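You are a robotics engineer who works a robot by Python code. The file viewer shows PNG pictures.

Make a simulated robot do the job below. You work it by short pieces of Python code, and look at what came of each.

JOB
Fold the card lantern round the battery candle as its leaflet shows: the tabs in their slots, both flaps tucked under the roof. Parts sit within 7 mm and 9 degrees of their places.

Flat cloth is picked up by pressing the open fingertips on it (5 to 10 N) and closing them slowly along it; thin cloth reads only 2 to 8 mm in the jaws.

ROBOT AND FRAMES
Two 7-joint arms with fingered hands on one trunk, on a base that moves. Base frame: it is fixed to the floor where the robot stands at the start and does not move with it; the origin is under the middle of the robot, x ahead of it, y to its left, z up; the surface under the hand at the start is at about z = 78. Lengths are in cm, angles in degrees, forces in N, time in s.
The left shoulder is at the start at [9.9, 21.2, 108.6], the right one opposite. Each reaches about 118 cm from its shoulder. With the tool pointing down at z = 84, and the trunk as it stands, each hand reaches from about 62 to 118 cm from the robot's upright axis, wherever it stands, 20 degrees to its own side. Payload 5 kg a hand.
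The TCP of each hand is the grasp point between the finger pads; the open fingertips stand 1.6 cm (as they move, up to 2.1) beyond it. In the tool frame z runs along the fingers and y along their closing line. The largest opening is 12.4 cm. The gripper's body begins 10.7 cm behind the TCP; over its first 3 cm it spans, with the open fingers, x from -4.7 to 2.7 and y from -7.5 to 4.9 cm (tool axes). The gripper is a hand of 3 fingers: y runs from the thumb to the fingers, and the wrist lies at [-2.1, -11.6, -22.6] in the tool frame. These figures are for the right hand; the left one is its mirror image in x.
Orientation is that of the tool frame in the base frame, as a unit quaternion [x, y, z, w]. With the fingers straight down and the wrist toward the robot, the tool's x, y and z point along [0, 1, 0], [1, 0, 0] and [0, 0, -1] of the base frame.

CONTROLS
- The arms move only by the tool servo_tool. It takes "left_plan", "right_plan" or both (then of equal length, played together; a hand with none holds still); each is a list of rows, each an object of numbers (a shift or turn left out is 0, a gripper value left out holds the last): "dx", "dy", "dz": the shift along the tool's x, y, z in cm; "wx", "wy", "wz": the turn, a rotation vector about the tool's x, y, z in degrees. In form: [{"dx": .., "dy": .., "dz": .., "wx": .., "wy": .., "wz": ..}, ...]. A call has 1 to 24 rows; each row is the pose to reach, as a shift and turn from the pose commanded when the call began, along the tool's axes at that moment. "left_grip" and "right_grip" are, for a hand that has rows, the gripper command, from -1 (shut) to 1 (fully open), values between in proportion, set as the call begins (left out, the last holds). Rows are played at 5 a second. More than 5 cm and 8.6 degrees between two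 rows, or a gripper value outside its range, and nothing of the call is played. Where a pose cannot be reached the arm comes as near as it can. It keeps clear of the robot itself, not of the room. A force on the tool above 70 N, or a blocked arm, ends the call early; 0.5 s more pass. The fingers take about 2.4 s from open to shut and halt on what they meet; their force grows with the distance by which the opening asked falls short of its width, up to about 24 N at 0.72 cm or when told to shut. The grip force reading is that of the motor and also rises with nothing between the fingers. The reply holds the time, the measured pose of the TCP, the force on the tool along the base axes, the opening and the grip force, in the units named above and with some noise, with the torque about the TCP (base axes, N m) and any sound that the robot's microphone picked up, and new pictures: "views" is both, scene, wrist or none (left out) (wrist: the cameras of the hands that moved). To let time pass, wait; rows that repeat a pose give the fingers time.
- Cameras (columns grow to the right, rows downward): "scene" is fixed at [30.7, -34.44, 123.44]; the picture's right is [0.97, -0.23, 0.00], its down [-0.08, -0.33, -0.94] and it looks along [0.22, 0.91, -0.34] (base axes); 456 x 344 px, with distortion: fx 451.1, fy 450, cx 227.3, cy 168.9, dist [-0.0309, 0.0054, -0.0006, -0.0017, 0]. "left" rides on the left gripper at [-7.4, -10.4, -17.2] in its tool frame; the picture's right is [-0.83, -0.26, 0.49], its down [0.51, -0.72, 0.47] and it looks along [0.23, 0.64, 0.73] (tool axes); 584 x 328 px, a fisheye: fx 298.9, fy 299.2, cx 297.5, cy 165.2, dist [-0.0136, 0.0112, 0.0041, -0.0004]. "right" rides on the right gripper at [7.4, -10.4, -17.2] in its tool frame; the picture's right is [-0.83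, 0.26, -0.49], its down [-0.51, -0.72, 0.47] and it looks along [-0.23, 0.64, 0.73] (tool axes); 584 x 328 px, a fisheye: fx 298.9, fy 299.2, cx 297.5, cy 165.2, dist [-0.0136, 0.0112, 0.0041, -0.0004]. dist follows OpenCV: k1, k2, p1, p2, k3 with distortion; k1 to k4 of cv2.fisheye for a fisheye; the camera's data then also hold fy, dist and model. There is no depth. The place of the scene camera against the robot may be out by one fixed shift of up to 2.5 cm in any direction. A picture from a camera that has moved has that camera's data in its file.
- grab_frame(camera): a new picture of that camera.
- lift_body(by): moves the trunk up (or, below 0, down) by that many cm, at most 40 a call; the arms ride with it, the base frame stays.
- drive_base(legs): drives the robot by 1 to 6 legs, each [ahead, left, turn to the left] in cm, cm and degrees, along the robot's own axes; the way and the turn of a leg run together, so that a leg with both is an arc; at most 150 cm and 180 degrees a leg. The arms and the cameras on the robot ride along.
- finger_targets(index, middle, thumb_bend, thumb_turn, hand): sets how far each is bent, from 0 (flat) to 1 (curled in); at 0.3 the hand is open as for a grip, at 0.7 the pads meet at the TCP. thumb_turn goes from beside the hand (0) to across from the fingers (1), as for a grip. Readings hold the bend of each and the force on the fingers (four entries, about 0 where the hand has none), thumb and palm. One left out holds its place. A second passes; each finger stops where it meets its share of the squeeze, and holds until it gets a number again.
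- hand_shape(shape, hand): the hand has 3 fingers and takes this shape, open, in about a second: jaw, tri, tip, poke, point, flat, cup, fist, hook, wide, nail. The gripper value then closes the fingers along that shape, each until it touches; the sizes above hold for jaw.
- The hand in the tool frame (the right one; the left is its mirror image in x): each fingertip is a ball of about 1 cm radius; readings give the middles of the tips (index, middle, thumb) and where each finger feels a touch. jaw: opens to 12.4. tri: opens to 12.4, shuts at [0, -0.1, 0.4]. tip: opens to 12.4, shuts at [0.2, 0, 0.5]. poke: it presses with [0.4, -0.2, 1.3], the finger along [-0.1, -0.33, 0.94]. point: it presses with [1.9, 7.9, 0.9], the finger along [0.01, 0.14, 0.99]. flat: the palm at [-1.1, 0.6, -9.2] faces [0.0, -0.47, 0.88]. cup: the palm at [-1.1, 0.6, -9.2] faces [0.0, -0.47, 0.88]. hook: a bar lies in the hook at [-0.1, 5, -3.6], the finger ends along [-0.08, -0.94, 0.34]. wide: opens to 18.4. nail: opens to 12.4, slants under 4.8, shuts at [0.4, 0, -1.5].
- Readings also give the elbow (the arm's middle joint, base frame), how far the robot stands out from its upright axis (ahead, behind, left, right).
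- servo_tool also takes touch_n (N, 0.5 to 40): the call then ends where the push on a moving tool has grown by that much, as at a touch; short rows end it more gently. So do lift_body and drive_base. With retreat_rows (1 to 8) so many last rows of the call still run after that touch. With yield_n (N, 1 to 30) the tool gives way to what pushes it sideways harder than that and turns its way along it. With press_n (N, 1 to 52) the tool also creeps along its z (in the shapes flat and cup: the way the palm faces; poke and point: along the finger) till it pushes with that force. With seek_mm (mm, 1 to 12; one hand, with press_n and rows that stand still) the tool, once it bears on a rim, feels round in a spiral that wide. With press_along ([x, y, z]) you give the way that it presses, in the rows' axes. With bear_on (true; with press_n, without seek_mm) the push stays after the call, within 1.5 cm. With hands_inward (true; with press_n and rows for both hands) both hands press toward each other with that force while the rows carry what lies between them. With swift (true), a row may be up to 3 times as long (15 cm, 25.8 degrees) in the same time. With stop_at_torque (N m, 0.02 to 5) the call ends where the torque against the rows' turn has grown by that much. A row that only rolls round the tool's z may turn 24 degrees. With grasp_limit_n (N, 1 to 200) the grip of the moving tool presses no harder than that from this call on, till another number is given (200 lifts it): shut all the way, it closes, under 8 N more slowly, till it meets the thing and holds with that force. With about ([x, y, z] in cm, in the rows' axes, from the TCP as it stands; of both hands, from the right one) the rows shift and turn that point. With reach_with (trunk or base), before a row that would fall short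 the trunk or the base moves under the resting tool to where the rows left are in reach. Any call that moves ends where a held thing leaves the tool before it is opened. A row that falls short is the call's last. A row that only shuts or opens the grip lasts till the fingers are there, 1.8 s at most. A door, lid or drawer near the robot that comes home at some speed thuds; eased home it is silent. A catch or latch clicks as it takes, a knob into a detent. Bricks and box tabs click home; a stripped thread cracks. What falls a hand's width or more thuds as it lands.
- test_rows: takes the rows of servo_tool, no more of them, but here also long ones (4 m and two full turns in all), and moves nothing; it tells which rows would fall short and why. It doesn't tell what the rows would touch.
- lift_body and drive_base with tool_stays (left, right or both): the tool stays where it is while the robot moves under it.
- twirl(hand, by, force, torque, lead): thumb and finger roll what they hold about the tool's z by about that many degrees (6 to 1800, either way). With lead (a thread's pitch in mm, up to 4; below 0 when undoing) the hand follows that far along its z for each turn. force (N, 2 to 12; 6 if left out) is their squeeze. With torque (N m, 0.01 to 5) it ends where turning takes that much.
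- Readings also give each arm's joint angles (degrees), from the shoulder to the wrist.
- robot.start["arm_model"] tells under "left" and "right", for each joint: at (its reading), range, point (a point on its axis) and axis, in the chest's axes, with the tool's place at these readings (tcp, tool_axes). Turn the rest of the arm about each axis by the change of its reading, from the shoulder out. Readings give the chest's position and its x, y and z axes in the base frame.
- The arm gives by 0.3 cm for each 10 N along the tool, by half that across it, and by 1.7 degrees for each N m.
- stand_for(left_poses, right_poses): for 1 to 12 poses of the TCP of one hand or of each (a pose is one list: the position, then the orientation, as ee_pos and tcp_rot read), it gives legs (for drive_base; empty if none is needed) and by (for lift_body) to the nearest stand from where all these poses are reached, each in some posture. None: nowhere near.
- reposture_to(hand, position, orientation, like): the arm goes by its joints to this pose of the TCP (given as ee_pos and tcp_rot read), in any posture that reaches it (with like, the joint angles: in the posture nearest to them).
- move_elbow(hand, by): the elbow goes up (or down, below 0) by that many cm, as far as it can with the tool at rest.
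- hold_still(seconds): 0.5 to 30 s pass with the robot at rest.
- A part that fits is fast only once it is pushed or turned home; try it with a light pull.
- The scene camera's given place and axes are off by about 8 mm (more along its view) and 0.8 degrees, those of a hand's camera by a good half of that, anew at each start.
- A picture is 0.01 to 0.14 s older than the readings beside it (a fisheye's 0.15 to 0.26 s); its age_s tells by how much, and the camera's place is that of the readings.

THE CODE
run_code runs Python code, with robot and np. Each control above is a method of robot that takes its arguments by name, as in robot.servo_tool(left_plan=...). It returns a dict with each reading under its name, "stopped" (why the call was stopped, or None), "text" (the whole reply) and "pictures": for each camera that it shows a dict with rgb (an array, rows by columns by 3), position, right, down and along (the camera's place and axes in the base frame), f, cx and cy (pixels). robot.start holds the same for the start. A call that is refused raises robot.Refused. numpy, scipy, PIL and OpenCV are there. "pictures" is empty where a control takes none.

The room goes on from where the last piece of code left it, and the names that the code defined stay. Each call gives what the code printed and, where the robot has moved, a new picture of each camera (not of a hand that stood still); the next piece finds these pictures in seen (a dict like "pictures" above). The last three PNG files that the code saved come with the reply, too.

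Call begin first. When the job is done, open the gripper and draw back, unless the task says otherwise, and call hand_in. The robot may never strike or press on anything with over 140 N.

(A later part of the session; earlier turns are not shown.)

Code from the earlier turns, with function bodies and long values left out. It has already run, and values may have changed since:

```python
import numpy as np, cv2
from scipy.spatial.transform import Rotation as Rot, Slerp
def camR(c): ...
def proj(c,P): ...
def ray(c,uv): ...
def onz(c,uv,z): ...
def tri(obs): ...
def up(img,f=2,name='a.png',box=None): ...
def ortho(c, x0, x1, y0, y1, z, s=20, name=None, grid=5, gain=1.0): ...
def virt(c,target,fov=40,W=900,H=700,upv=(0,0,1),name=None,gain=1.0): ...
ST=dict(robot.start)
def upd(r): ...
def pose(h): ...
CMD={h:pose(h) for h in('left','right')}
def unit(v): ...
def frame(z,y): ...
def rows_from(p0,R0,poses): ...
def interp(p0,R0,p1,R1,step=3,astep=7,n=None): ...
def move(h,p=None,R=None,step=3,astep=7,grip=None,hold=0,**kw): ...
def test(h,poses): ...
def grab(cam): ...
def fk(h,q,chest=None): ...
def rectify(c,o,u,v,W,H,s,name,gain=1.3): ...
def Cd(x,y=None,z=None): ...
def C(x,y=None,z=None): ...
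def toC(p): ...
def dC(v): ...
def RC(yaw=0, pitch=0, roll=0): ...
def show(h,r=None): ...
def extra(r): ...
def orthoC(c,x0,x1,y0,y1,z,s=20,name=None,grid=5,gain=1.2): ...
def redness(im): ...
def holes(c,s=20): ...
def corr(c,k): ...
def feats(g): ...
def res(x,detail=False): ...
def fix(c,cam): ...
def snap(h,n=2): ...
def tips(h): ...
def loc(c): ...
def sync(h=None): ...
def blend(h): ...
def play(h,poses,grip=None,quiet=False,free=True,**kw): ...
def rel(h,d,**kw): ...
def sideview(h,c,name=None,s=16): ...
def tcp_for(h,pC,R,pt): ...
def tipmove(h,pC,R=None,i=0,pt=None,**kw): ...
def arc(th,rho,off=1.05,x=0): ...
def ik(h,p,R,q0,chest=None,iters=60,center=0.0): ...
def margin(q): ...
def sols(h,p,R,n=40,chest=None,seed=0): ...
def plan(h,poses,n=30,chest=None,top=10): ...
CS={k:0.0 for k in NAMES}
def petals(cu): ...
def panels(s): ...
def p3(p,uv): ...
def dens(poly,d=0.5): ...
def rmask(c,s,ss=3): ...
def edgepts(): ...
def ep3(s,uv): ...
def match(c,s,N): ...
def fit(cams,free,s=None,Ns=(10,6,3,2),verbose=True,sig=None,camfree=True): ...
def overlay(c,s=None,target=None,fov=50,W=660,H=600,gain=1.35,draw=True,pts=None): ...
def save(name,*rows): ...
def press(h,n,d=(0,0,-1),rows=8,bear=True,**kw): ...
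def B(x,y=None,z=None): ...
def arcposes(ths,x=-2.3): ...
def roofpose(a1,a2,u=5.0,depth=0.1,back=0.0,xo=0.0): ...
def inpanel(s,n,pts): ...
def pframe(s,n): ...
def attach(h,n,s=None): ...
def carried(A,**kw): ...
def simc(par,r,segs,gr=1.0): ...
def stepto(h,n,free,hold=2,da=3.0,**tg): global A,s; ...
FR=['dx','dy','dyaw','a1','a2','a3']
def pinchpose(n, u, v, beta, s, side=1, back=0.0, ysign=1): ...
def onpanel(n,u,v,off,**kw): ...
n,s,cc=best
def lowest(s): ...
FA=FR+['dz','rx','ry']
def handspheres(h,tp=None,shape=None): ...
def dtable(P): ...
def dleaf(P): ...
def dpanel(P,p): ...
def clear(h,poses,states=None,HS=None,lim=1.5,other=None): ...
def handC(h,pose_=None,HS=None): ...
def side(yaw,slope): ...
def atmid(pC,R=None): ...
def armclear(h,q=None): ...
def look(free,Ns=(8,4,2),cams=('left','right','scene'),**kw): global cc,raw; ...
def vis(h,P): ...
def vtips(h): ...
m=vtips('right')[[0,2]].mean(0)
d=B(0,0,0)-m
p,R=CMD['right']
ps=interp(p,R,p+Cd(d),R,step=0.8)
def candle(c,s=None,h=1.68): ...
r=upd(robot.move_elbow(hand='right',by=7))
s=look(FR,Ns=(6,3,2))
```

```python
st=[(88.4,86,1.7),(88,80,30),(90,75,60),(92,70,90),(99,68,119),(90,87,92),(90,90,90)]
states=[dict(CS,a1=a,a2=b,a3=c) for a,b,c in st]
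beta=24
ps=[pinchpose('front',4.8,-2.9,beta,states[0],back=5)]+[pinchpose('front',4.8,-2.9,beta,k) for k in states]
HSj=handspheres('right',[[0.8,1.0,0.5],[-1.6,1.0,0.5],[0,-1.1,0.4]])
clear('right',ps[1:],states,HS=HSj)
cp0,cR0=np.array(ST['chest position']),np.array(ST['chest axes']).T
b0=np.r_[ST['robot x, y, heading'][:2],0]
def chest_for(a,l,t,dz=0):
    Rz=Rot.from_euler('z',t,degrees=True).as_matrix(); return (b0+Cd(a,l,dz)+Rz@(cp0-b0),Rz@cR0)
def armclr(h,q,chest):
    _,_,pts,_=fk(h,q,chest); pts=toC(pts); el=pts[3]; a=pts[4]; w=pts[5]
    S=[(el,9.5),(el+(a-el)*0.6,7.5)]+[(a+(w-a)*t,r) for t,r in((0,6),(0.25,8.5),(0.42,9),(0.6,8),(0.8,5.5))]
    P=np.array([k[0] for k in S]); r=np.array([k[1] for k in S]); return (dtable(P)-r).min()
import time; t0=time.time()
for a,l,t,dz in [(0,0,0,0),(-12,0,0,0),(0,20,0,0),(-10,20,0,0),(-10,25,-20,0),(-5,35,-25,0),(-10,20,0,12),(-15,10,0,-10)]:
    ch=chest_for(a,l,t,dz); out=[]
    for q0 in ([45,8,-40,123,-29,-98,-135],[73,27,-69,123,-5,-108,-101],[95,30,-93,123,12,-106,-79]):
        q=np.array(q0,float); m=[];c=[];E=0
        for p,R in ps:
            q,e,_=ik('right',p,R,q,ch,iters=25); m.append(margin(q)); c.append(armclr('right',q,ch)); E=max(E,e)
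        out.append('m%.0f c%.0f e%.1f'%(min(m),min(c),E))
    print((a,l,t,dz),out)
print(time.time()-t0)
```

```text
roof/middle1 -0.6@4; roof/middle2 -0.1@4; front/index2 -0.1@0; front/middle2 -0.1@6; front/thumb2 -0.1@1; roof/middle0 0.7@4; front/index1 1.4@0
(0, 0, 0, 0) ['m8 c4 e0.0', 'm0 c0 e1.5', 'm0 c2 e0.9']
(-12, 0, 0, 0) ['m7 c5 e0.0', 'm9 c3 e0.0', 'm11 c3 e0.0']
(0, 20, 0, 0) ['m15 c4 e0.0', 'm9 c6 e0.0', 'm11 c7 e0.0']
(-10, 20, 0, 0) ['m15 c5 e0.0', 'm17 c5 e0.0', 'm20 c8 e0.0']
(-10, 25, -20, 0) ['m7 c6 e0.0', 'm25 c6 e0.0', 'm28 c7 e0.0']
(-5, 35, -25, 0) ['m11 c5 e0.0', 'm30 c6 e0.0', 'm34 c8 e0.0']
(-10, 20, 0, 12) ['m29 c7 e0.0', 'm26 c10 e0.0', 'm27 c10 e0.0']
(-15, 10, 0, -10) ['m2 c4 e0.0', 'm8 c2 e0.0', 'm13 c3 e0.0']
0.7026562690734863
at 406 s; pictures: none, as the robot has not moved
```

```python
ps=[pinchpose('front',5.6,-3.4,beta,k) for k in states]
clear('right',ps,states,HS=HSj)
tpL=[[-1.9,7.7,0.0],[1.4,-0.95,-6.87],[-2.27,3.7,-3.15]]; HSL=handspheres('left',tpL)
for tp_,yw,pi in [((-3.2,1.5),-25,18),((-3.25,1.9),-20,18),((-3.25,1.7),-30,15),((-3.3,1.2),-40,18)]:
    R=RC(yw,pi); pl=(tcp_for('left',B(tp_[0],tp_[1],1.15),R,np.array(tpL[0])),R)
    print(tp_,yw,pi); clear('left',[pl]*len(states),states,HS=HSL,lim=1.0)
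    o=handC('left',pl,HSL); P,r,nm=HSj
    print('   hands',[round(float((np.linalg.norm(toC(p+Rr.apply(P))[:,None]-o[0][None],axis=2)-o[1][None]-r[:,None]).min()),1) for p,Rr in ps])
    q,e,_=ik('left',*pl,ST['left_joint angles'],chest_for(-8,20,0,8)); print('   ',np.round(q),e,margin(q))
```

```text
front/middle2 -0.1@2; front/index2 -0.1@4; front/thumb2 -0.1@1; roof/middle1 0.2@4; roof/middle2 0.6@4; table/cam 0.7@4; roof/middle0 1.1@4; floor/index2 1.4@6
(-3.2, 1.5) -25 18
back/index1 -0.5@4; back/index0 -0.5@4; floor/index2 -0.0@0; table/index2 0.2@0; near/index2 0.4@0; back/index2 0.4@4; near/thumb1 0.7@0; near/thumb2 0.7@0; table/thumb1 0.9@0; table/thumb2 0.9@0
   hands [0.9, 4.4, 2.8, 1.3, 1.2, 0.3, 0.3]
    [ 83.  28. -82.  99.   7. -51.  65.] 0.010115495075038094 45.205049759192065
(-3.25, 1.9) -20 18
back/index1 -0.7@4; back/index0 -0.6@4; floor/index2 -0.0@0; back/index2 0.1@4; table/index2 0.2@0; near/index2 0.4@0; near/thumb1 0.7@0; near/thumb2 0.7@0; table/thumb1 0.9@0; table/thumb2 0.9@0
   hands [-0.1, 4.2, 2.9, 1.4, 1.3, 0.5, 0.4]
    [ 82.  27. -83. 100.   4. -56.  70.] 2.7977375428003352e-05 44.374635003760304
(-3.25, 1.7) -30 15
back/index1 -0.9@4; back/index0 -0.9@4; floor/index2 -0.0@0; table/index2 0.2@0; back/index2 0.3@4; near/index2 0.4@0; roof/index0 0.9@6
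   hands [1.8, 5.0, 3.1, 1.6, 1.4, 0.7, 0.7]
    [ 85.  30. -83.  98.  16. -47.  57.] 0.0004439172691119435 46.15945241026817
(-3.3, 1.2) -40 18
back/index1 -0.7@4; back/index0 -0.7@4; floor/index2 -0.0@0; table/index2 0.2@0; near/index2 0.3@0; back/index2 0.7@4; table/thumb1 0.9@0; table/thumb2 0.9@0; roof/index0 1.0@3
   hands [4.6, 4.7, 2.9, 1.6, 1.2, 0.6, 0.5]
    [ 86.  31. -83.  95.  23. -34.  46.] 0.00888624748865535 49.30075543591653
at 406 s; pictures: none, as the robot has not moved
```

```python
move('right',C(-16,-22,20),side(20,45),hold=1)
move('left',C(-8,16,22),RC(-20,5),hold=1)
r=upd(robot.drive_base(legs=[[-8,22,0],[0,0,-10]])); extra(r)
r=upd(robot.lift_body(by=8)); extra(r); sync(); show('left'); show('right'); print(ST['robot x, y, heading'],ST['trunk travel left (down, up)'])
upd(robot.hand_shape(shape='point',hand='left')); upd(robot.hand_shape(shape='jaw',hand='right')); upd(robot.hold_still(seconds=2))
Rh=RC(-60,15)
tipmove('left',B(-7,5,9),Rh,hold=1)
move('right',C(-14,-14,20),RC(20,20),grip=-0.45,hold=6,grasp_limit_n=200)
s=look(FR,Ns=(14,8,4,2)); print(ST['left_fingertips'],ST['right_fingertips'])
save('a.png',[overlay(cc[0],s,(0,3,3),50,pts=vtips('left')),overlay(cc[1],s,(0,3,4),45)])
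rs_=plan('right',[pinchpose('front',5.6,-3.4,beta,states[0],back=7)]+ps,n=30,top=8)
```

```text
>> right hand out of reach, approached as far as the arm can: row 6 (row 6: joint 4 at its end (1 is at the shoulder); short by 3.0 cm and 4.0 degrees)
  off by 5.99 cm 8.9 deg
right t 407.1 pC [-14.4  -18.06  15.78] z [ 0.68  0.36 -0.64] y [ 0.46 -0.89 -0.02] F [0.81 0.01 0.1 ] w 4.8 ff [0.0, 0.1, 0.1, 0.0, 0.0, 0.1] q [  74   55  -63  144    5 -102  147] stop None
left t 408.5 pC [-7.89 15.89 22.  ] z [ 0.09 -0.03 -1.  ] y [ 0.93 -0.34  0.09] F [0.14 0.04 0.9 ] w 11.8 ff [0.0, 0.0, 0.0, 0.1, 0.0, 0.0] q [104  59 -69 125  58 -70  46] stop None
left t 413.4 pC [-13.92  25.86  29.84] z [ 0.08 -0.04 -1.  ] y [ 0.86 -0.5   0.09] F [0.69 0.42 0.7 ] w 11.8 ff [0.0, 0.0, 0.0, 0.0, 0.0, 0.0] q [ 78  50 -44 122  53 -82  36] stop None
right t 413.4 pC [-26.33  -6.49  23.7 ] z [ 0.73  0.23 -0.65] y [ 0.29 -0.96 -0.02] F [ 0.65 -0.48 -0.1 ] w 4.8 ff [0.1, 0.0, 0.1, 0.0, 0.0, 0.1] q [ 35  24 -22 141 -12 -98 104] stop None
[-44.61, 25.89, 19.0] [-47.0, 9.4]
left t 420.9 pC [-8.84 16.85  7.21] z [ 0.13 -0.22 -0.97] y [ 0.49 -0.83  0.26] F [-0.09  0.05  0.4 ] w 11.93 ff [0.0, 0.0, 0.0, 0.0, 0.1, 0.0] q [ 65  43 -53 100  63 -44  -8] stop None
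right t 425.7 pC [-13.96 -13.98  20.12] z [ 0.33  0.12 -0.94] y [0.88 0.32 0.35] F [-0.24  0.59 -0.9 ] w 3.17 ff [0.0, 0.0, 0.1, 0.1, 0.0, 0.0] q [ 64  58 -44 112  54 -44  16] stop None
fit dx=0.18(0.06) dy=4.47(0.08) dyaw=-2.35(0.13) a1=88.48(0.22) a2=86.09(0.36) a3=1.36(0.51) n [150, 242, 262]
[[-1.81, 7.74, 0.03], [1.46, -0.89, -6.98], [-2.31, 3.78, -3.33]] [[0.78, 2.54, 0.47], [-1.58, 2.68, 0.51], [0.06, -2.78, 0.5]]
30 [ 103   27 -114  105   19  -85  -67] [ 77  43 -82  91  26  -4 -37] [-44. -26.  40.] [-58. -35.  28.]
30 [  49   17  -45  105  -18  -85 -122] [  41   12  -13   91   61  -48 -122] [-63. -15.   9.] [-67. -12.   6.]
28 [  53   21  -51  105  -15  -87 -117] [  43   18  -21   91   64  -42 -117] [-61. -18.  11.] [-67. -17.   8.]
27 [  57   23  -56  105  -12  -88 -112] [  46   25  -30   91   67  -35 -112] [-59. -21.  13.] [-66. -22.  10.]
26 [  61   26  -62  105   -9  -89 -107] [  51   31  -40   91   69  -27 -106] [-58. -23.  16.] [-65. -26.  14.]
25 [ 75  30 -80 105   1 -90 -93] [ 66  40 -65  91  67 -12 -87] [-53. -27.  24.] [-61. -33.  22.]
4 [  34   -6  -20  105  -34  -72 -149] [  43  -18   19   91   42  -73 -144] [-70.   4.   4.] [-62.  10.   8.]
0 [  31  -16  -11  105  -39  -65 -159] [  44  -22   25   91   39  -77 -148] [-71.  12.   5.] [-61.  13.   9.]
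at 426 s; pictures: scene, right, left, a.png
```

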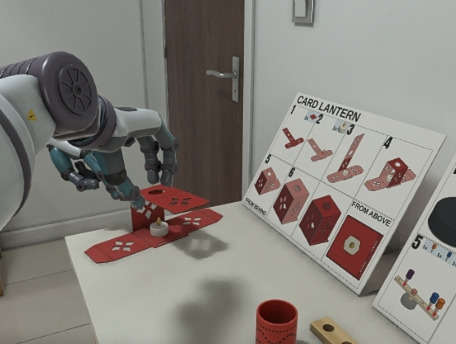

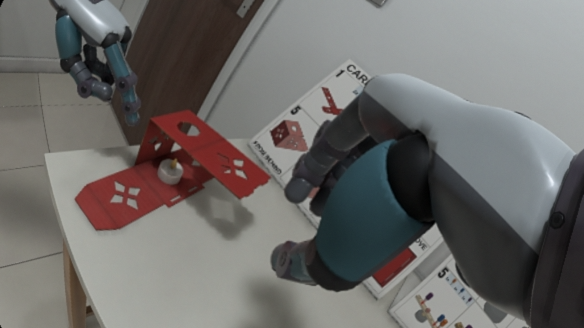

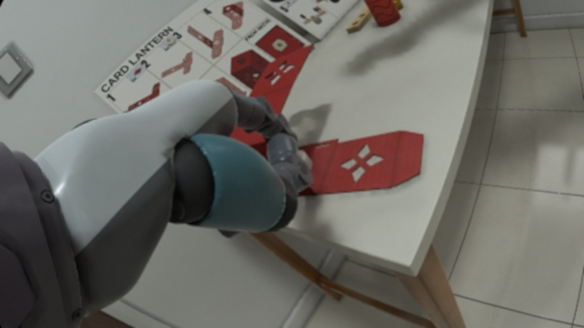

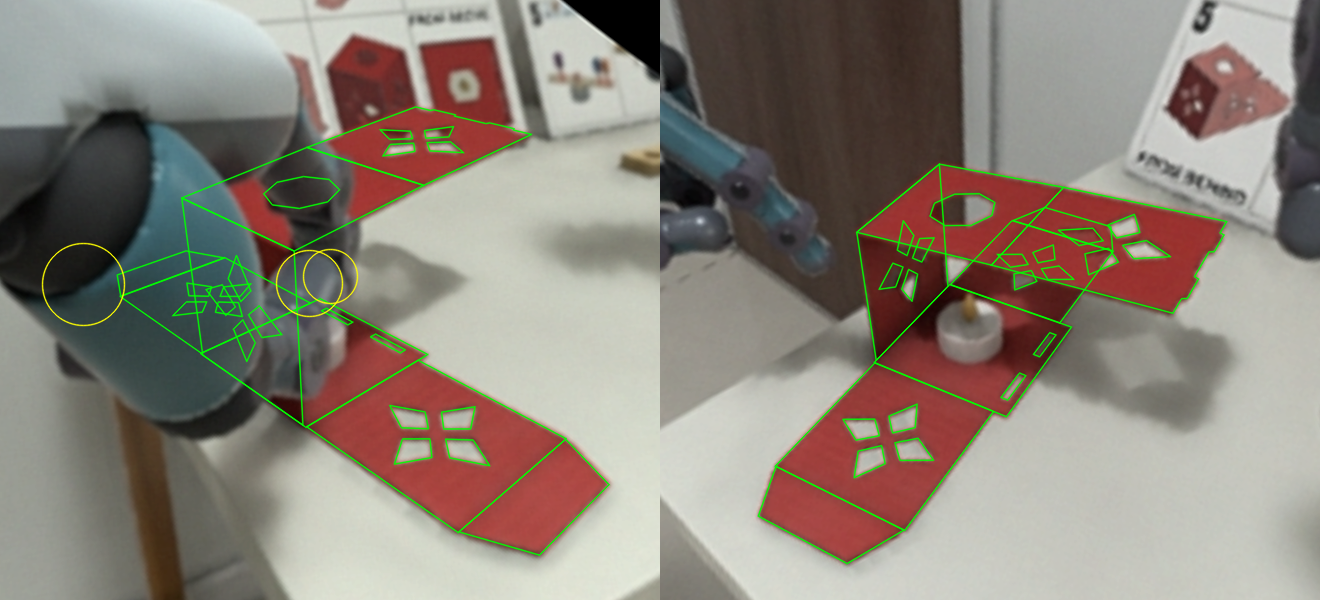

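```python
CS.update(s); CS.update(dy=4.42,dyaw=-2.3)
states=[dict(CS,a1=a,a2=b,a3=c) for a,b,c in [(88.4,86.1,1.5)]+st[1:]]
ps=[pinchpose('front',5.6,-3.4,beta,k) for k in states]
off=Cd(-10,-10,10)
way=[(ps[-1][0]+off+Cd(0,-5,5),ps[-1][1]),(ps[2][0]+off,ps[2][1]),(ps[0][0]+Cd(-12,-3,6),ps[0][1])]
for p,R in way:
    move('right',p,R,hold=0); print(armclear('right'))
    if ST['stopped']: break
pl=(tcp_for('left',B(-5.8,2.7,1.15),Rh,np.array(ST['left_fingertips'][0])),Rh)
clear('left',[pl]*len(states),states,lim=1.2)
tipmove('left',B(-5.9,2.8,1.9),Rh,step=1.5,hold=1)
press('left',8); print(tips('left'),armclear('left'))
```

```text
right t 428.7 pC [-13.42 -14.51  18.71] z [ 0.91 -0.04 -0.41] y [ 0.04  1.   -0.  ] F [-1.36 -0.39  0.4 ] w 3.17 ff [0.1, 0.0, 0.1, 0.0, 0.0, 0.0] q [  81   68  -76  110  102   -9 -106] stop None
{'table': 24.1, 'leaf': 49.7, 'cup': 23.4, 'scenecam': 23.5, 'elbow': array([-72., -45.,  39.])}
right t 430.5 pC [-13.59 -13.2   17.29] z [ 0.9  -0.32 -0.28] y [ 0.03  0.7  -0.71] F [-0.02  0.58  0.1 ] w 3.18 ff [0.0, 0.0, 0.1, 0.0, 0.1, 0.1] q [ 84  59 -77 118  36 -49 -72] stop None
{'table': 28.5, 'leaf': 54.6, 'cup': 31.2, 'scenecam': 22.3, 'elbow': array([-66., -43.,  37.])}
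right t 432.4 pC [-15.64  -7.74  16.31] z [ 0.9  -0.44  0.03] y [ 0.   -0.07 -1.  ] F [-0.09  1.08 -0.1 ] w 3.18 ff [0.1, 0.0, 0.0, 0.1, 0.0, 0.0] q [ 90  42 -93 119  11 -92 -84] stop None
{'table': 24.5, 'leaf': 56.2, 'cup': 31.7, 'scenecam': 26.3, 'elbow': array([-54., -35.,  34.])}
near/index2 -0.0@0; table/index2 0.2@0; back/index1 0.6@4; back/index2 0.6@4; floor/index2 0.8@0; back/index0 0.9@0
left t 434.0 pC [-7.85 14.97  0.03] z [ 0.13 -0.23 -0.97] y [ 0.48 -0.83  0.26] F [-0.34 -0.61  0.3 ] w 11.93 ff [0.0, 0.0, 0.0, 0.0, 0.0, 0.0] q [ 63  38 -55  93  62 -39 -12] stop None
   >> left_touch: [[-1.94, 7.66, 0.59], -, -]
left t 435.8 pC [-7.88 14.89 -1.29] z [ 0.14 -0.24 -0.96] y [ 0.48 -0.83  0.28] F [0.66 1.81 6.8 ] w 0.0 ff [6.3, 0.1, 0.0, 0.1, 0.1, 0.0] q [ 62  38 -55  92  63 -37 -14] stop None
[[-5.68  7.34  0.91]
 [-8.01 18.04  5.17]
 [-8.51 11.39  2.96]] {'table': 16.0, 'leaf': 44.6, 'cup': 57.9, 'scenecam': 102.5, 'elbow': array([-45.,  64.,  20.])}
at 436 s; pictures: scene, right, left
```

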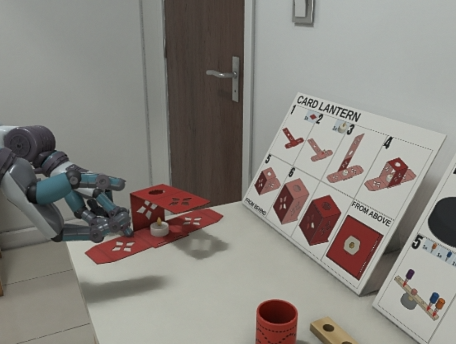

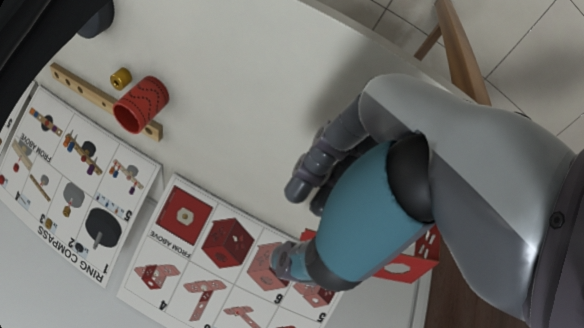

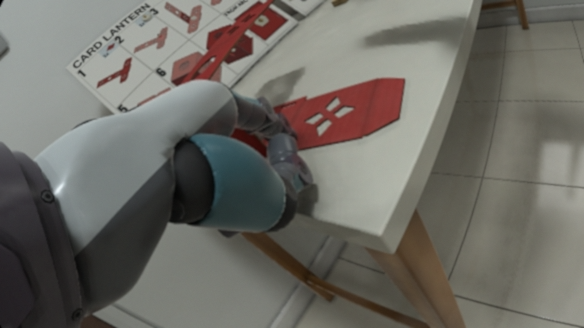

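```python
s=look(FR,Ns=(6,3,2)); CS.update(s)
pre=pinchpose('front',5.6,-3.4,beta,CS,back=5); g0=pinchpose('front',5.6,-3.4,beta,CS)
path=interp(*CMD['right'],*pre,step=2)+interp(*pre,*g0,step=1)
clear('right',path,other=handC('left'),lim=2.0)
move('right',*pre,step=2,hold=1)
move('right',*g0,step=1,hold=2)
s=look(FR,Ns=(6,3,2)); print(inpanel(s,'front',tips('right')),inpanel(s,'front',vtips('right')),armclear('right'))
save('a.png',[overlay(cc[0],s,(0,0,5),50,pts=tips('right')),overlay(cc[1],s,(0,-2,7),60,pts=vtips('right'))],[overlay(cc[2],s,(-2,0,6),20,pts=tips('right')),overlay(cc[2],s,(-2,0,6),20,draw=False)])
```

```text
fit dx=0.14(0.07) dy=4.31(0.08) dyaw=-2.18(0.16) a1=88.28(0.35) a2=85.89(0.42) a3=1.90(0.59) n [111, 96, 278]
front/index2 1.4@10; front/middle2 1.6@9; front/thumb2 1.6@9
   >> left_touch: [[-1.89, 7.55, 0.64], -, -]
right t 437.4 pC [-8.07 -2.38 10.3 ] z [ 0.9  -0.44  0.03] y [ 0.   -0.07 -1.  ] F [-0.76 -0.95  0.  ] w 3.18 ff [0.0, 0.1, 0.0, 0.0, 0.0, 0.0] q [ 88  30 -94 103   9 -87 -83] stop None
   >> left_touch: [[-1.77, 7.56, 0.62], -, -]
right t 439.5 pC [-3.6  -4.87 10.49] z [ 0.9  -0.44  0.03] y [ 0.   -0.07 -1.  ] F [0.72 0.06 0.5 ] w 3.18 ff [0.1, 0.0, 0.0, 0.0, 0.1, 0.0] q [ 89  30 -92  96  11 -81 -86] stop None
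fit dx=0.10(0.06) dy=4.30(0.07) dyaw=-2.23(0.14) a1=88.05(0.27) a2=86.16(0.37) a3=1.95(0.48) n [114, 106, 217]
[[ 6.62 -3.21  2.31]
 [ 4.48 -2.22  2.45]
 [ 5.96 -2.92 -3.01]] [[ 6.66 -3.08  2.24]
 [ 4.52 -2.09  2.39]
 [ 5.99 -2.8  -3.08]] {'table': 15.6, 'leaf': 44.9, 'cup': 26.5, 'scenecam': 33.8, 'elbow': array([-48., -27.,  32.])}
at 439 s; pictures: scene, right, left, a.png
```

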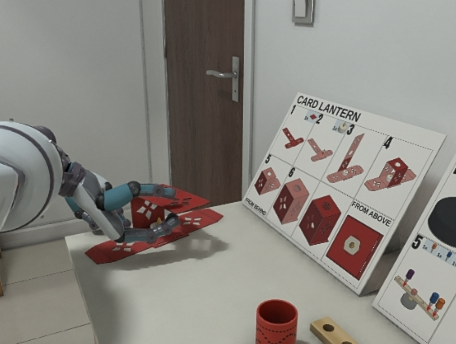

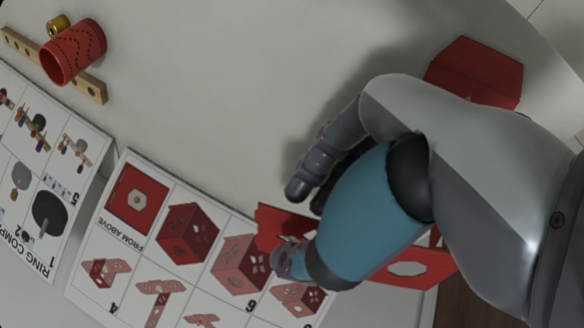

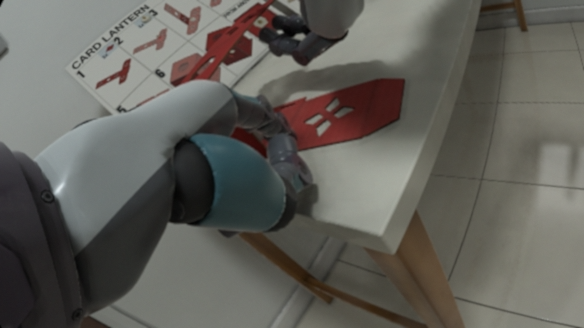

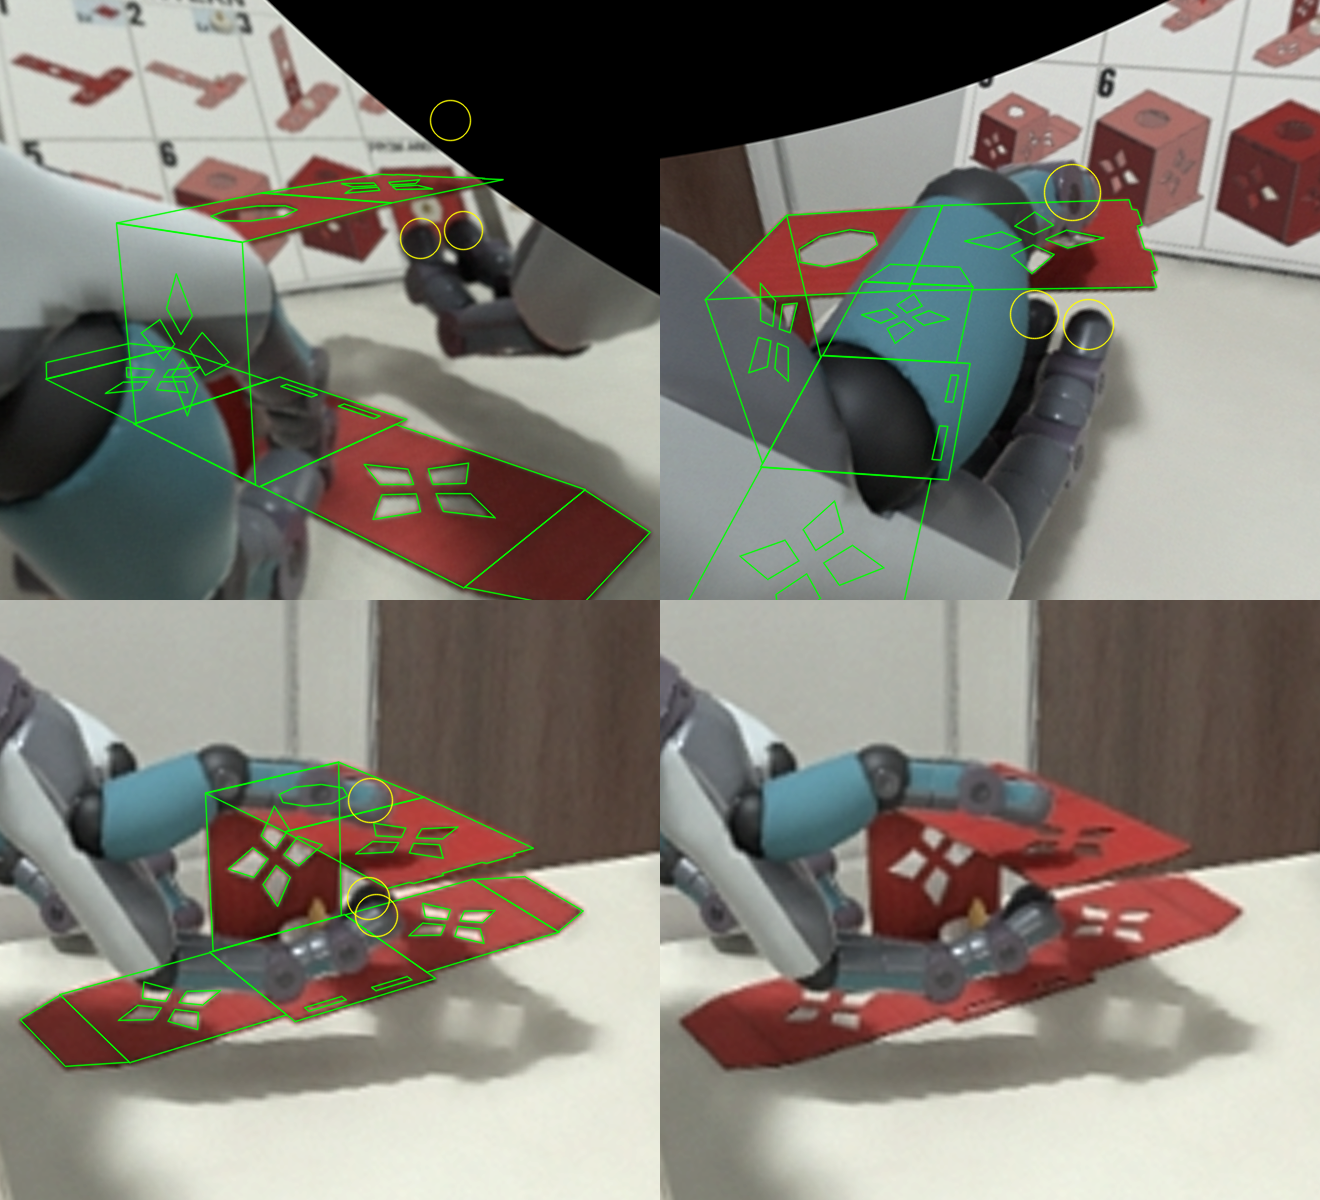

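```python
rel('right',[-0.15,0.05,-0.25],hold=1,quiet=True)
move('right',grip=-1,hold=8,grasp_limit_n=7)
move('right',grip=-1,hold=5,grasp_limit_n=20)
s=look(FR,Ns=(8,4,2)); print(inpanel(s,'front',vtips('right')),ST['right_fingertips'])
save('a.png',[overlay(cc[0],s,(0,0,5),50,pts=tips('right')),overlay(cc[2],s,(-2,0,6),20,pts=tips('right'))])
```

```text
>> left_touch: [[-1.87, 7.63, 0.68], -, -] | right_touch: [[0.82, -0.18, 0.5], [-1.71, -0.06, 0.28], [0.1, -0.38, 0.25]]
right t 443.0 pC [-3.79 -4.8  10.26] z [ 0.9  -0.44  0.03] y [ 0.   -0.07 -1.  ] F [ 0.72  0.06 -0.3 ] w 0.02 ff [4.6, 0.5, 0.0, 0.1, 5.3, 0.0] q [ 88  30 -93  96  10 -81 -86] stop None
   >> left_touch: [[-1.9, 7.67, 0.69], -, -] | right_touch: [[0.81, -0.19, 0.45], [-1.57, -0.05, 0.33], [0.09, -0.4, 0.35]]
right t 444.3 pC [-3.79 -4.79 10.26] z [ 0.9  -0.44  0.03] y [ 0.   -0.07 -1.  ] F [0.58 0.02 0.6 ] w 0.02 ff [12.5, 5.1, 0.1, 0.0, 17.7, 0.0] q [ 88  30 -93  96  11 -82 -86] stop None
fit dx=0.10(0.06) dy=4.33(0.07) dyaw=-1.96(0.14) a1=88.01(0.23) a2=87.77(0.33) a3=-2.77(0.47) n [114, 115, 241]
[[ 6.58 -3.43  0.59]
 [ 4.28 -2.53  0.61]
 [ 5.79 -3.25 -1.02]] [[0.88, 0.45, 0.51], [-1.58, 0.59, 0.39], [0.01, -1.11, 0.32]]
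at 444 s; pictures: scene, right, left, a.png
```

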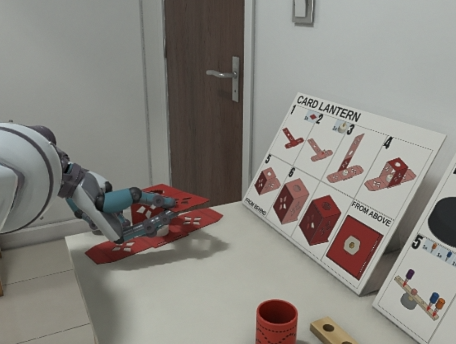

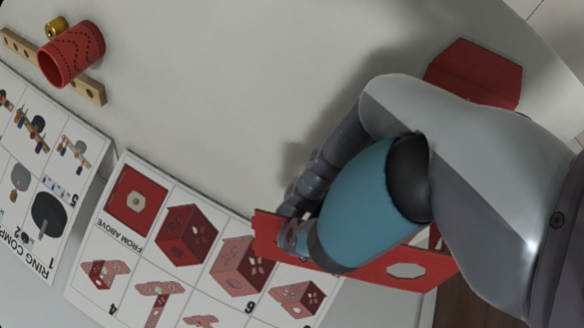

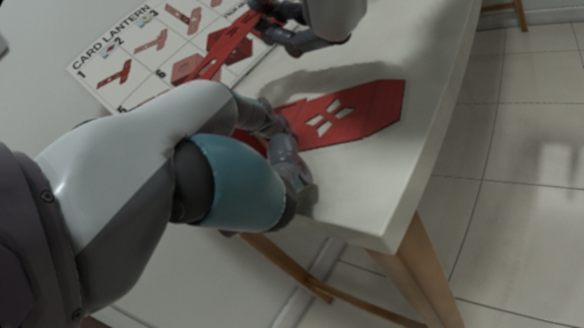

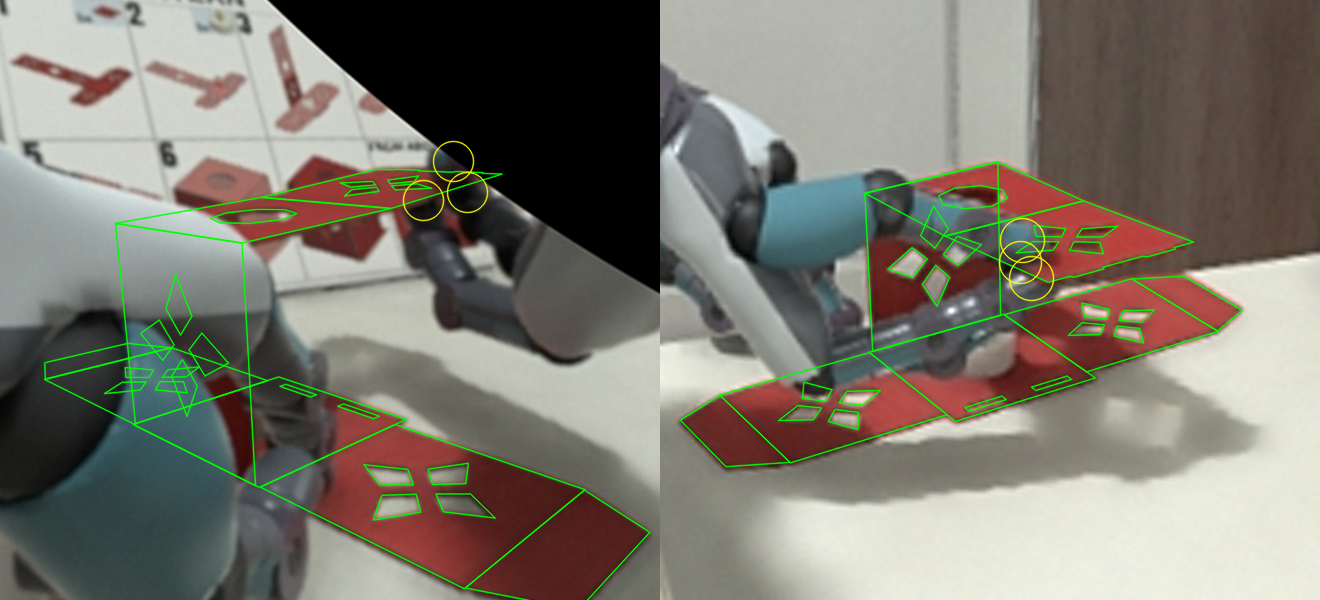

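```python
CS.update(s)
def chk():
    t,_=fit(raw,FA,CS,Ns=(3,2)); show('left')
stepto('right','front',FR,a1=88,a2=86,a3=18,da=2); chk()
stepto('right','front',FR,a1=88,a2=83,a3=42,da=2.5); chk()
save('a.png',[overlay(cc[0],s,(0,2,5),50,pts=tips('right')),overlay(cc[2],s,(-2,2,6),20,pts=tips('right'))])
```

```text
>> left_touch: [[-1.89, 7.64, 0.6], -, -] | right_touch: [[0.84, -0.32, 0.56], [-1.73, -0.01, 0.3], [0.14, -0.48, 0.24]]
right t 447.1 pC [-3.75 -4.55  8.6 ] z [ 0.9  -0.43 -0.1 ] y [ 0.01  0.26 -0.97] F [-0.46  0.83  0.3 ] w 0.02 ff [11.2, 6.9, 0.0, 0.0, 17.8, 0.0] q [ 86  34 -86  99  17 -69 -79] stop None
fit dx=0.14(0.06) dy=4.42(0.07) dyaw=-1.84(0.17) a1=87.50(0.32) a2=89.42(0.40) a3=10.42(0.51) n [99, 89, 198]
  slip [ 0.03 -0.05 -0.03] [ 0.02  4.65 -0.12]
fit dx=0.17(0.07) dy=4.39(0.08) dyaw=-2.00(0.17) a1=87.57(0.33) a2=89.51(0.41) a3=10.23(0.56) dz=-0.01(0.07) rx=-0.08(0.21) ry=-0.32(0.12) n [99, 87, 205]
left t 447.1 pC [-7.84 14.77 -1.3 ] z [ 0.14 -0.24 -0.96] y [ 0.48 -0.83  0.28] F [ 1.45 -0.69  7.9 ] w 11.9 ff [8.5, 0.1, 0.0, 0.0, 0.0, 0.0] q [ 62  38 -55  91  64 -36 -15] stop None
   >> left_touch: [[-1.9, 7.51, 0.67], -, -] | right_touch: [[0.82, -0.3, 0.45], [-1.56, 0.15, 0.27], [0.07, -0.42, 0.42]]
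right t 450.2 pC [-3.77 -3.82  6.95] z [ 0.9  -0.35 -0.27] y [ 0.03  0.65 -0.76] F [-0.84  0.13  0.2 ] w 0.02 ff [11.0, 8.6, 0.0, 0.0, 18.9, 0.1] q [ 80  39 -78 100  25 -51 -71] stop None
fit dx=0.09(0.06) dy=4.50(0.08) dyaw=-1.50(0.17) a1=86.91(0.29) a2=86.09(0.48) a3=37.49(0.70) n [109, 100, 210]
  slip [-0.   0.   0.1] [ 0.18  2.5  -0.29]
fit dx=0.16(0.07) dy=4.40(0.08) dyaw=-2.09(0.16) a1=86.92(0.29) a2=86.45(0.42) a3=37.99(0.63) dz=0.08(0.07) rx=0.03(0.20) ry=-0.88(0.12) n [113, 104, 206]
left t 450.2 pC [-7.84 14.78 -1.29] z [ 0.14 -0.24 -0.96] y [ 0.48 -0.83  0.28] F [ 1.62 -1.82  8.1 ] w 11.9 ff [8.3, 0.1, 0.0, 0.0, 0.0, 0.0] q [ 62  38 -55  91  64 -36 -15] stop None
at 450 s; pictures: scene, right, left, a.png
```

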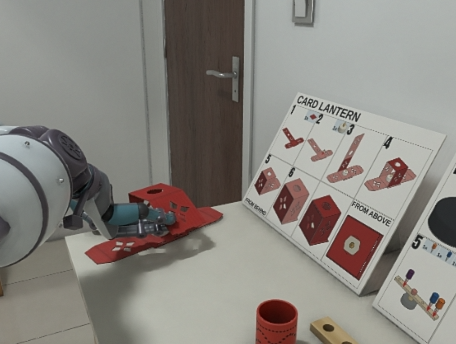

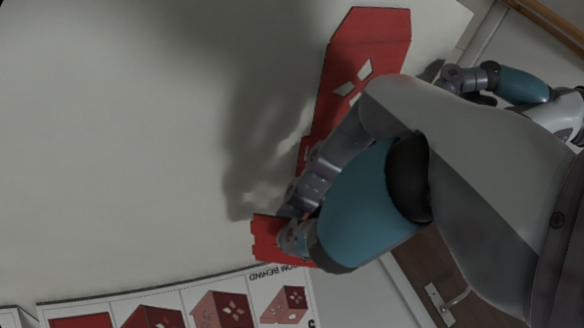

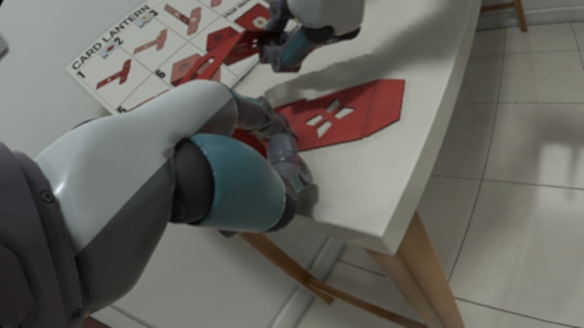

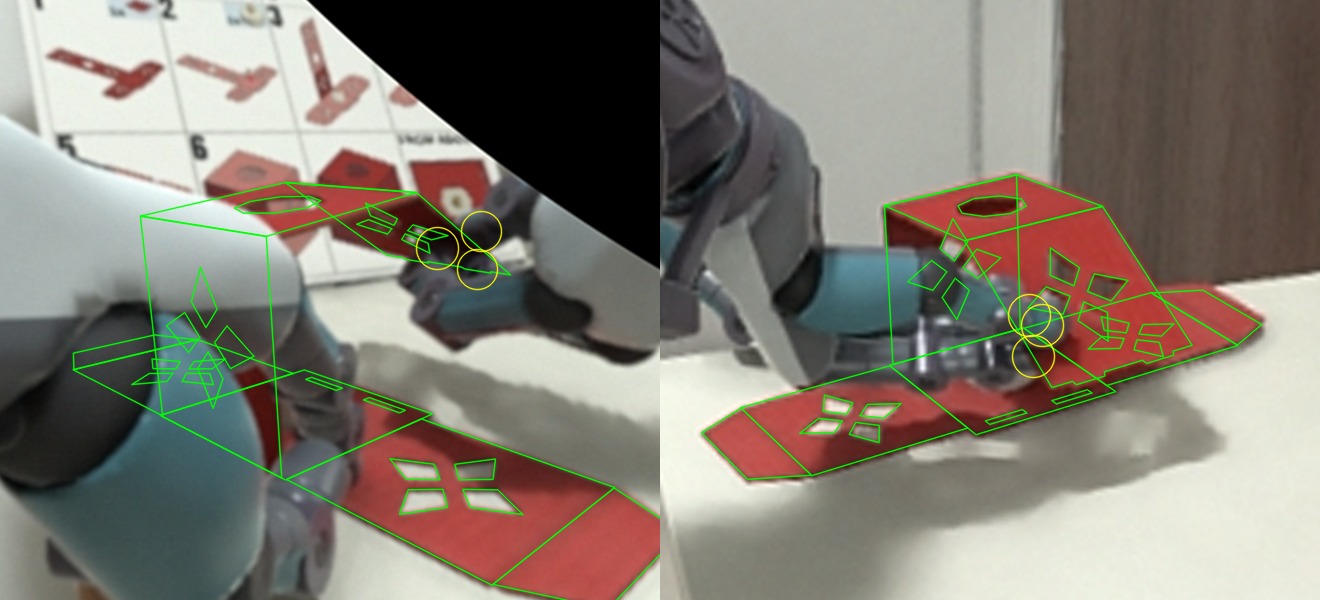

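```python
A=attach('right','front')
sts=[dict(CS,a1=a,a2=b,a3=c) for a,b,c in [(89,77,65),(92,71,92),(94,67,119),(99,68,119),(90,88,92)]]
for k in sts: clear('right',[carried(A,**k)],[k],other=handC('left'),lim=1.6)
stepto('right','front',FR,a1=89,a2=77,a3=65,da=2.5)
stepto('right','front',FR,a1=92,a2=71,a3=92,da=2.5); chk(); print(armclear('right'))
save('a.png',[overlay(cc[0],s,(0,2,5),50,pts=tips('right')),overlay(cc[2],s,(-2,2,6),20,pts=tips('right'))])
```

```text
front/index2 -0.3@0; front/middle2 -0.3@0; front/thumb2 -0.2@0; front/middle1 1.2@0; front/index1 1.2@0
front/index2 -0.3@0; front/middle2 -0.3@0; front/thumb2 -0.2@0; front/middle1 1.2@0; front/index1 1.2@0; roof/middle1 1.5@0
front/index2 -0.3@0; front/middle2 -0.3@0; front/thumb2 -0.2@0; roof/middle1 0.1@0; roof/middle2 0.4@0; table/cam 1.0@0; front/middle1 1.2@0; front/index1 1.2@0; roof/middle0 1.3@0
table/cam -0.7@0; front/index2 -0.3@0; front/middle2 -0.3@0; front/thumb2 -0.2@0; roof/middle1 0.1@0; roof/middle2 0.4@0; front/middle1 1.2@0; front/index1 1.2@0; roof/middle0 1.3@0
front/index2 -0.3@0; front/middle2 -0.3@0; front/thumb2 -0.2@0; table/cam 0.3@0; front/middle1 1.2@0; front/index1 1.2@0; roof/middle1 1.5@0
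   >> left_touch: [[-1.82, 7.56, 0.7], -, -] | right_touch: [[0.72, -0.33, 0.4], [-1.63, 0.1, 0.25], [0.28, -0.47, 0.45]]
right t 453.2 pC [-3.68 -2.5   6.5 ] z [ 0.9  -0.23 -0.36] y [ 0.03  0.87 -0.48] F [-0.9  -0.18 -0.7 ] w 0.02 ff [11.0, 8.3, 0.0, 0.1, 18.6, 0.1] q [ 76  42 -74  98  35 -35 -68] stop None
fit dx=0.09(0.06) dy=4.36(0.07) dyaw=-2.01(0.15) a1=89.17(0.31) a2=76.81(0.47) a3=65.83(0.60) n [129, 130, 223]
  slip [-0.07  0.05 -0.02] [-0.4  -0.81  0.32]
   >> left_touch: [[-1.9, 7.47, 0.67], -, -] | right_touch: [[0.68, -0.21, 0.53], [-1.72, -0.01, 0.32], [0.18, -0.38, 0.33]]
right t 455.9 pC [-3.67 -0.78  6.02] z [ 0.91 -0.07 -0.41] y [ 0.03  0.99 -0.1 ] F [-0.1  -0.17  0.2 ] w 0.02 ff [11.1, 7.5, 0.0, 0.0, 18.1, 0.1] q [ 74  44 -74  95  49 -14 -66] stop None
fit dx=0.10(0.06) dy=4.38(0.08) dyaw=-2.41(0.15) a1=93.95(0.34) a2=68.48(0.47) a3=95.28(0.58) n [154, 156, 212]
  slip [0.01 0.03 0.01] [-0.39 -2.71  0.09]
fit dx=0.15(0.07) dy=4.36(0.08) dyaw=-2.62(0.13) a1=94.04(0.29) a2=68.50(0.40) a3=95.13(0.50) dz=0.08(0.07) rx=0.20(0.17) ry=-0.60(0.10) n [154, 152, 213]
left t 455.9 pC [-7.8  14.93 -1.29] z [ 0.14 -0.24 -0.96] y [ 0.48 -0.83  0.28] F [0.39 0.7  8.8 ] w 0.0 ff [8.5, 0.1, 0.1, 0.1, 0.1, 0.0] q [ 62  38 -55  91  64 -36 -15] stop None
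{'table': 12.4, 'leaf': 39.6, 'cup': 19.9, 'scenecam': 29.9, 'elbow': array([-59., -35.,  27.])}
at 456 s; pictures: scene, right, left, a.png
```

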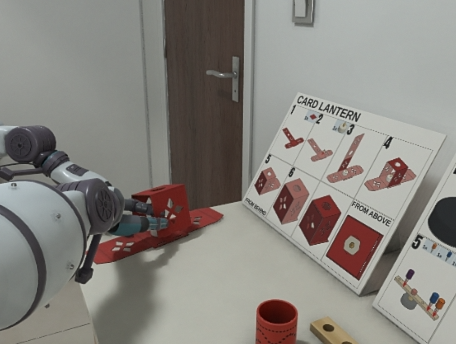

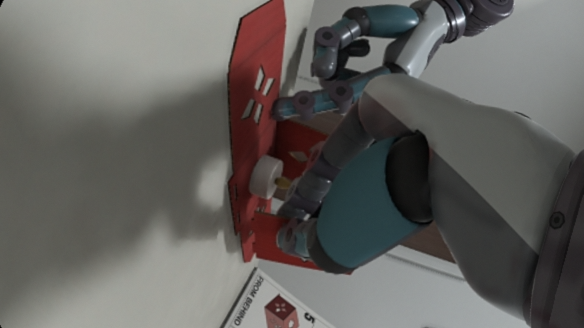

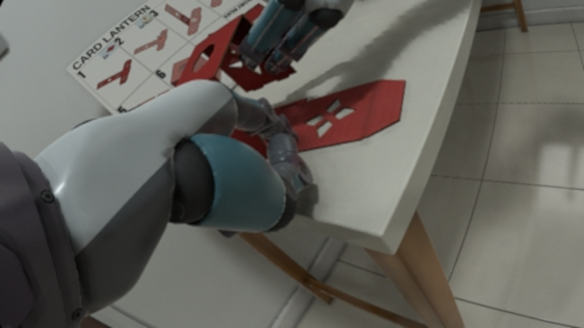

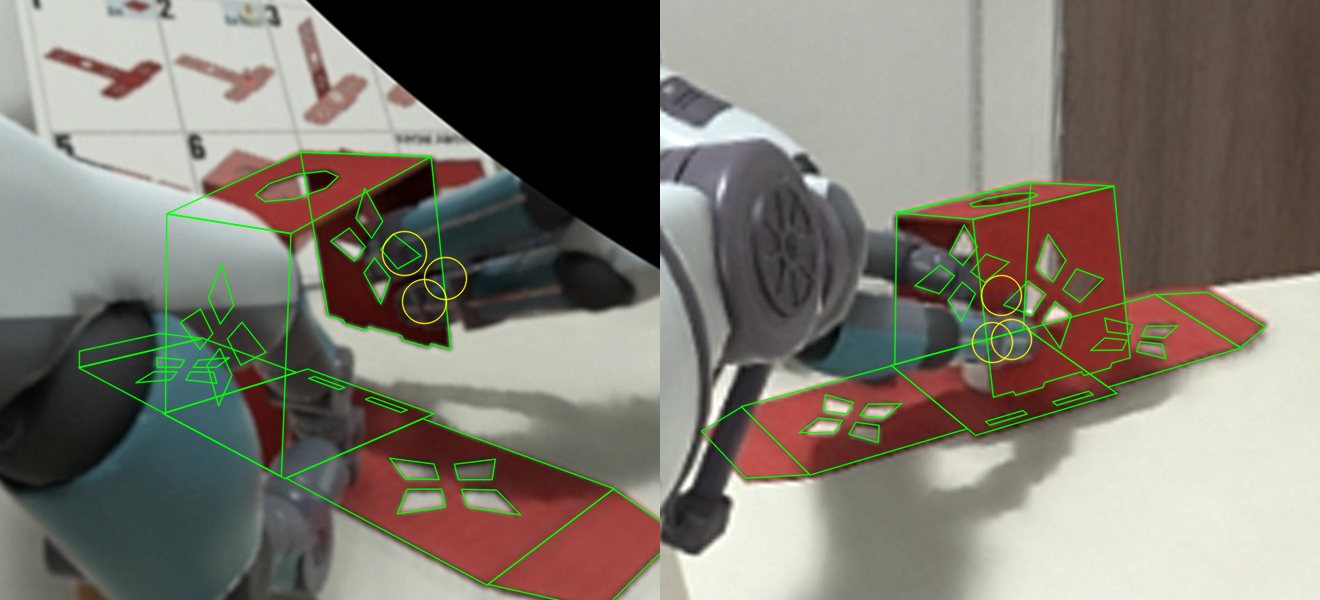

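```python
A=attach('right','front'); k=dict(CS,a1=94,a2=66.5,a3=118); clear('right',[carried(A,**k)],[k],other=handC('left'),lim=1.6)
stepto('right','front',FR,a1=94,a2=66.5,a3=118,da=2.5)
upd(robot.hold_still(seconds=3.5))
s=look(FA,Ns=(4,2)); show('right')
save('a.png',[overlay(cc[0],s,(0,2,5),50,pts=tips('right')),overlay(cc[1],s,(0,2,4),50)])
```

```text
front/index2 -0.4@0; front/middle2 -0.3@0; front/thumb2 -0.2@0; roof/middle1 0.2@0; roof/middle2 0.5@0; front/index1 1.0@0; roof/middle0 1.3@0; front/middle1 1.3@0
   >> left_touch: [[-1.88, 7.46, 0.73], -, -] | right_touch: [[0.73, -0.34, 0.5], [-1.56, 0.01, 0.14], [0.11, -0.41, 0.38]]
right t 458.7 pC [-3.58  1.31  6.26] z [ 0.92  0.07 -0.39] y [0.03 0.97 0.25] F [-1.68  1.51 -0.8 ] w 0.02 ff [11.0, 12.4, 0.1, 0.1, 18.2, 0.0] q [ 81  44 -87  90  60  10 -58] stop None
fit dx=0.09(0.07) dy=4.31(0.07) dyaw=-2.90(0.14) a1=93.01(0.30) a2=67.28(0.36) a3=116.39(0.37) n [144, 191, 201]
  slip [ 0.01  0.04 -0.05] [-0.48  1.82 -0.06]
fit dx=0.07(0.07) dy=4.25(0.08) dyaw=-2.81(0.15) a1=92.74(0.30) a2=67.61(0.35) a3=116.81(0.37) dz=0.05(0.07) rx=-0.10(0.16) ry=0.07(0.10) n [142, 191, 202]
right t 462.2 pC [-3.59  1.33  6.25] z [ 0.92  0.08 -0.39] y [0.03 0.97 0.26] F [-0.91  0.62  0.2 ] w 0.02 ff [10.9, 11.5, 0.0, 0.0, 18.2, 0.0] q [ 81  44 -87  90  60  10 -58] stop None
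at 462 s; pictures: scene, right, a.png
```

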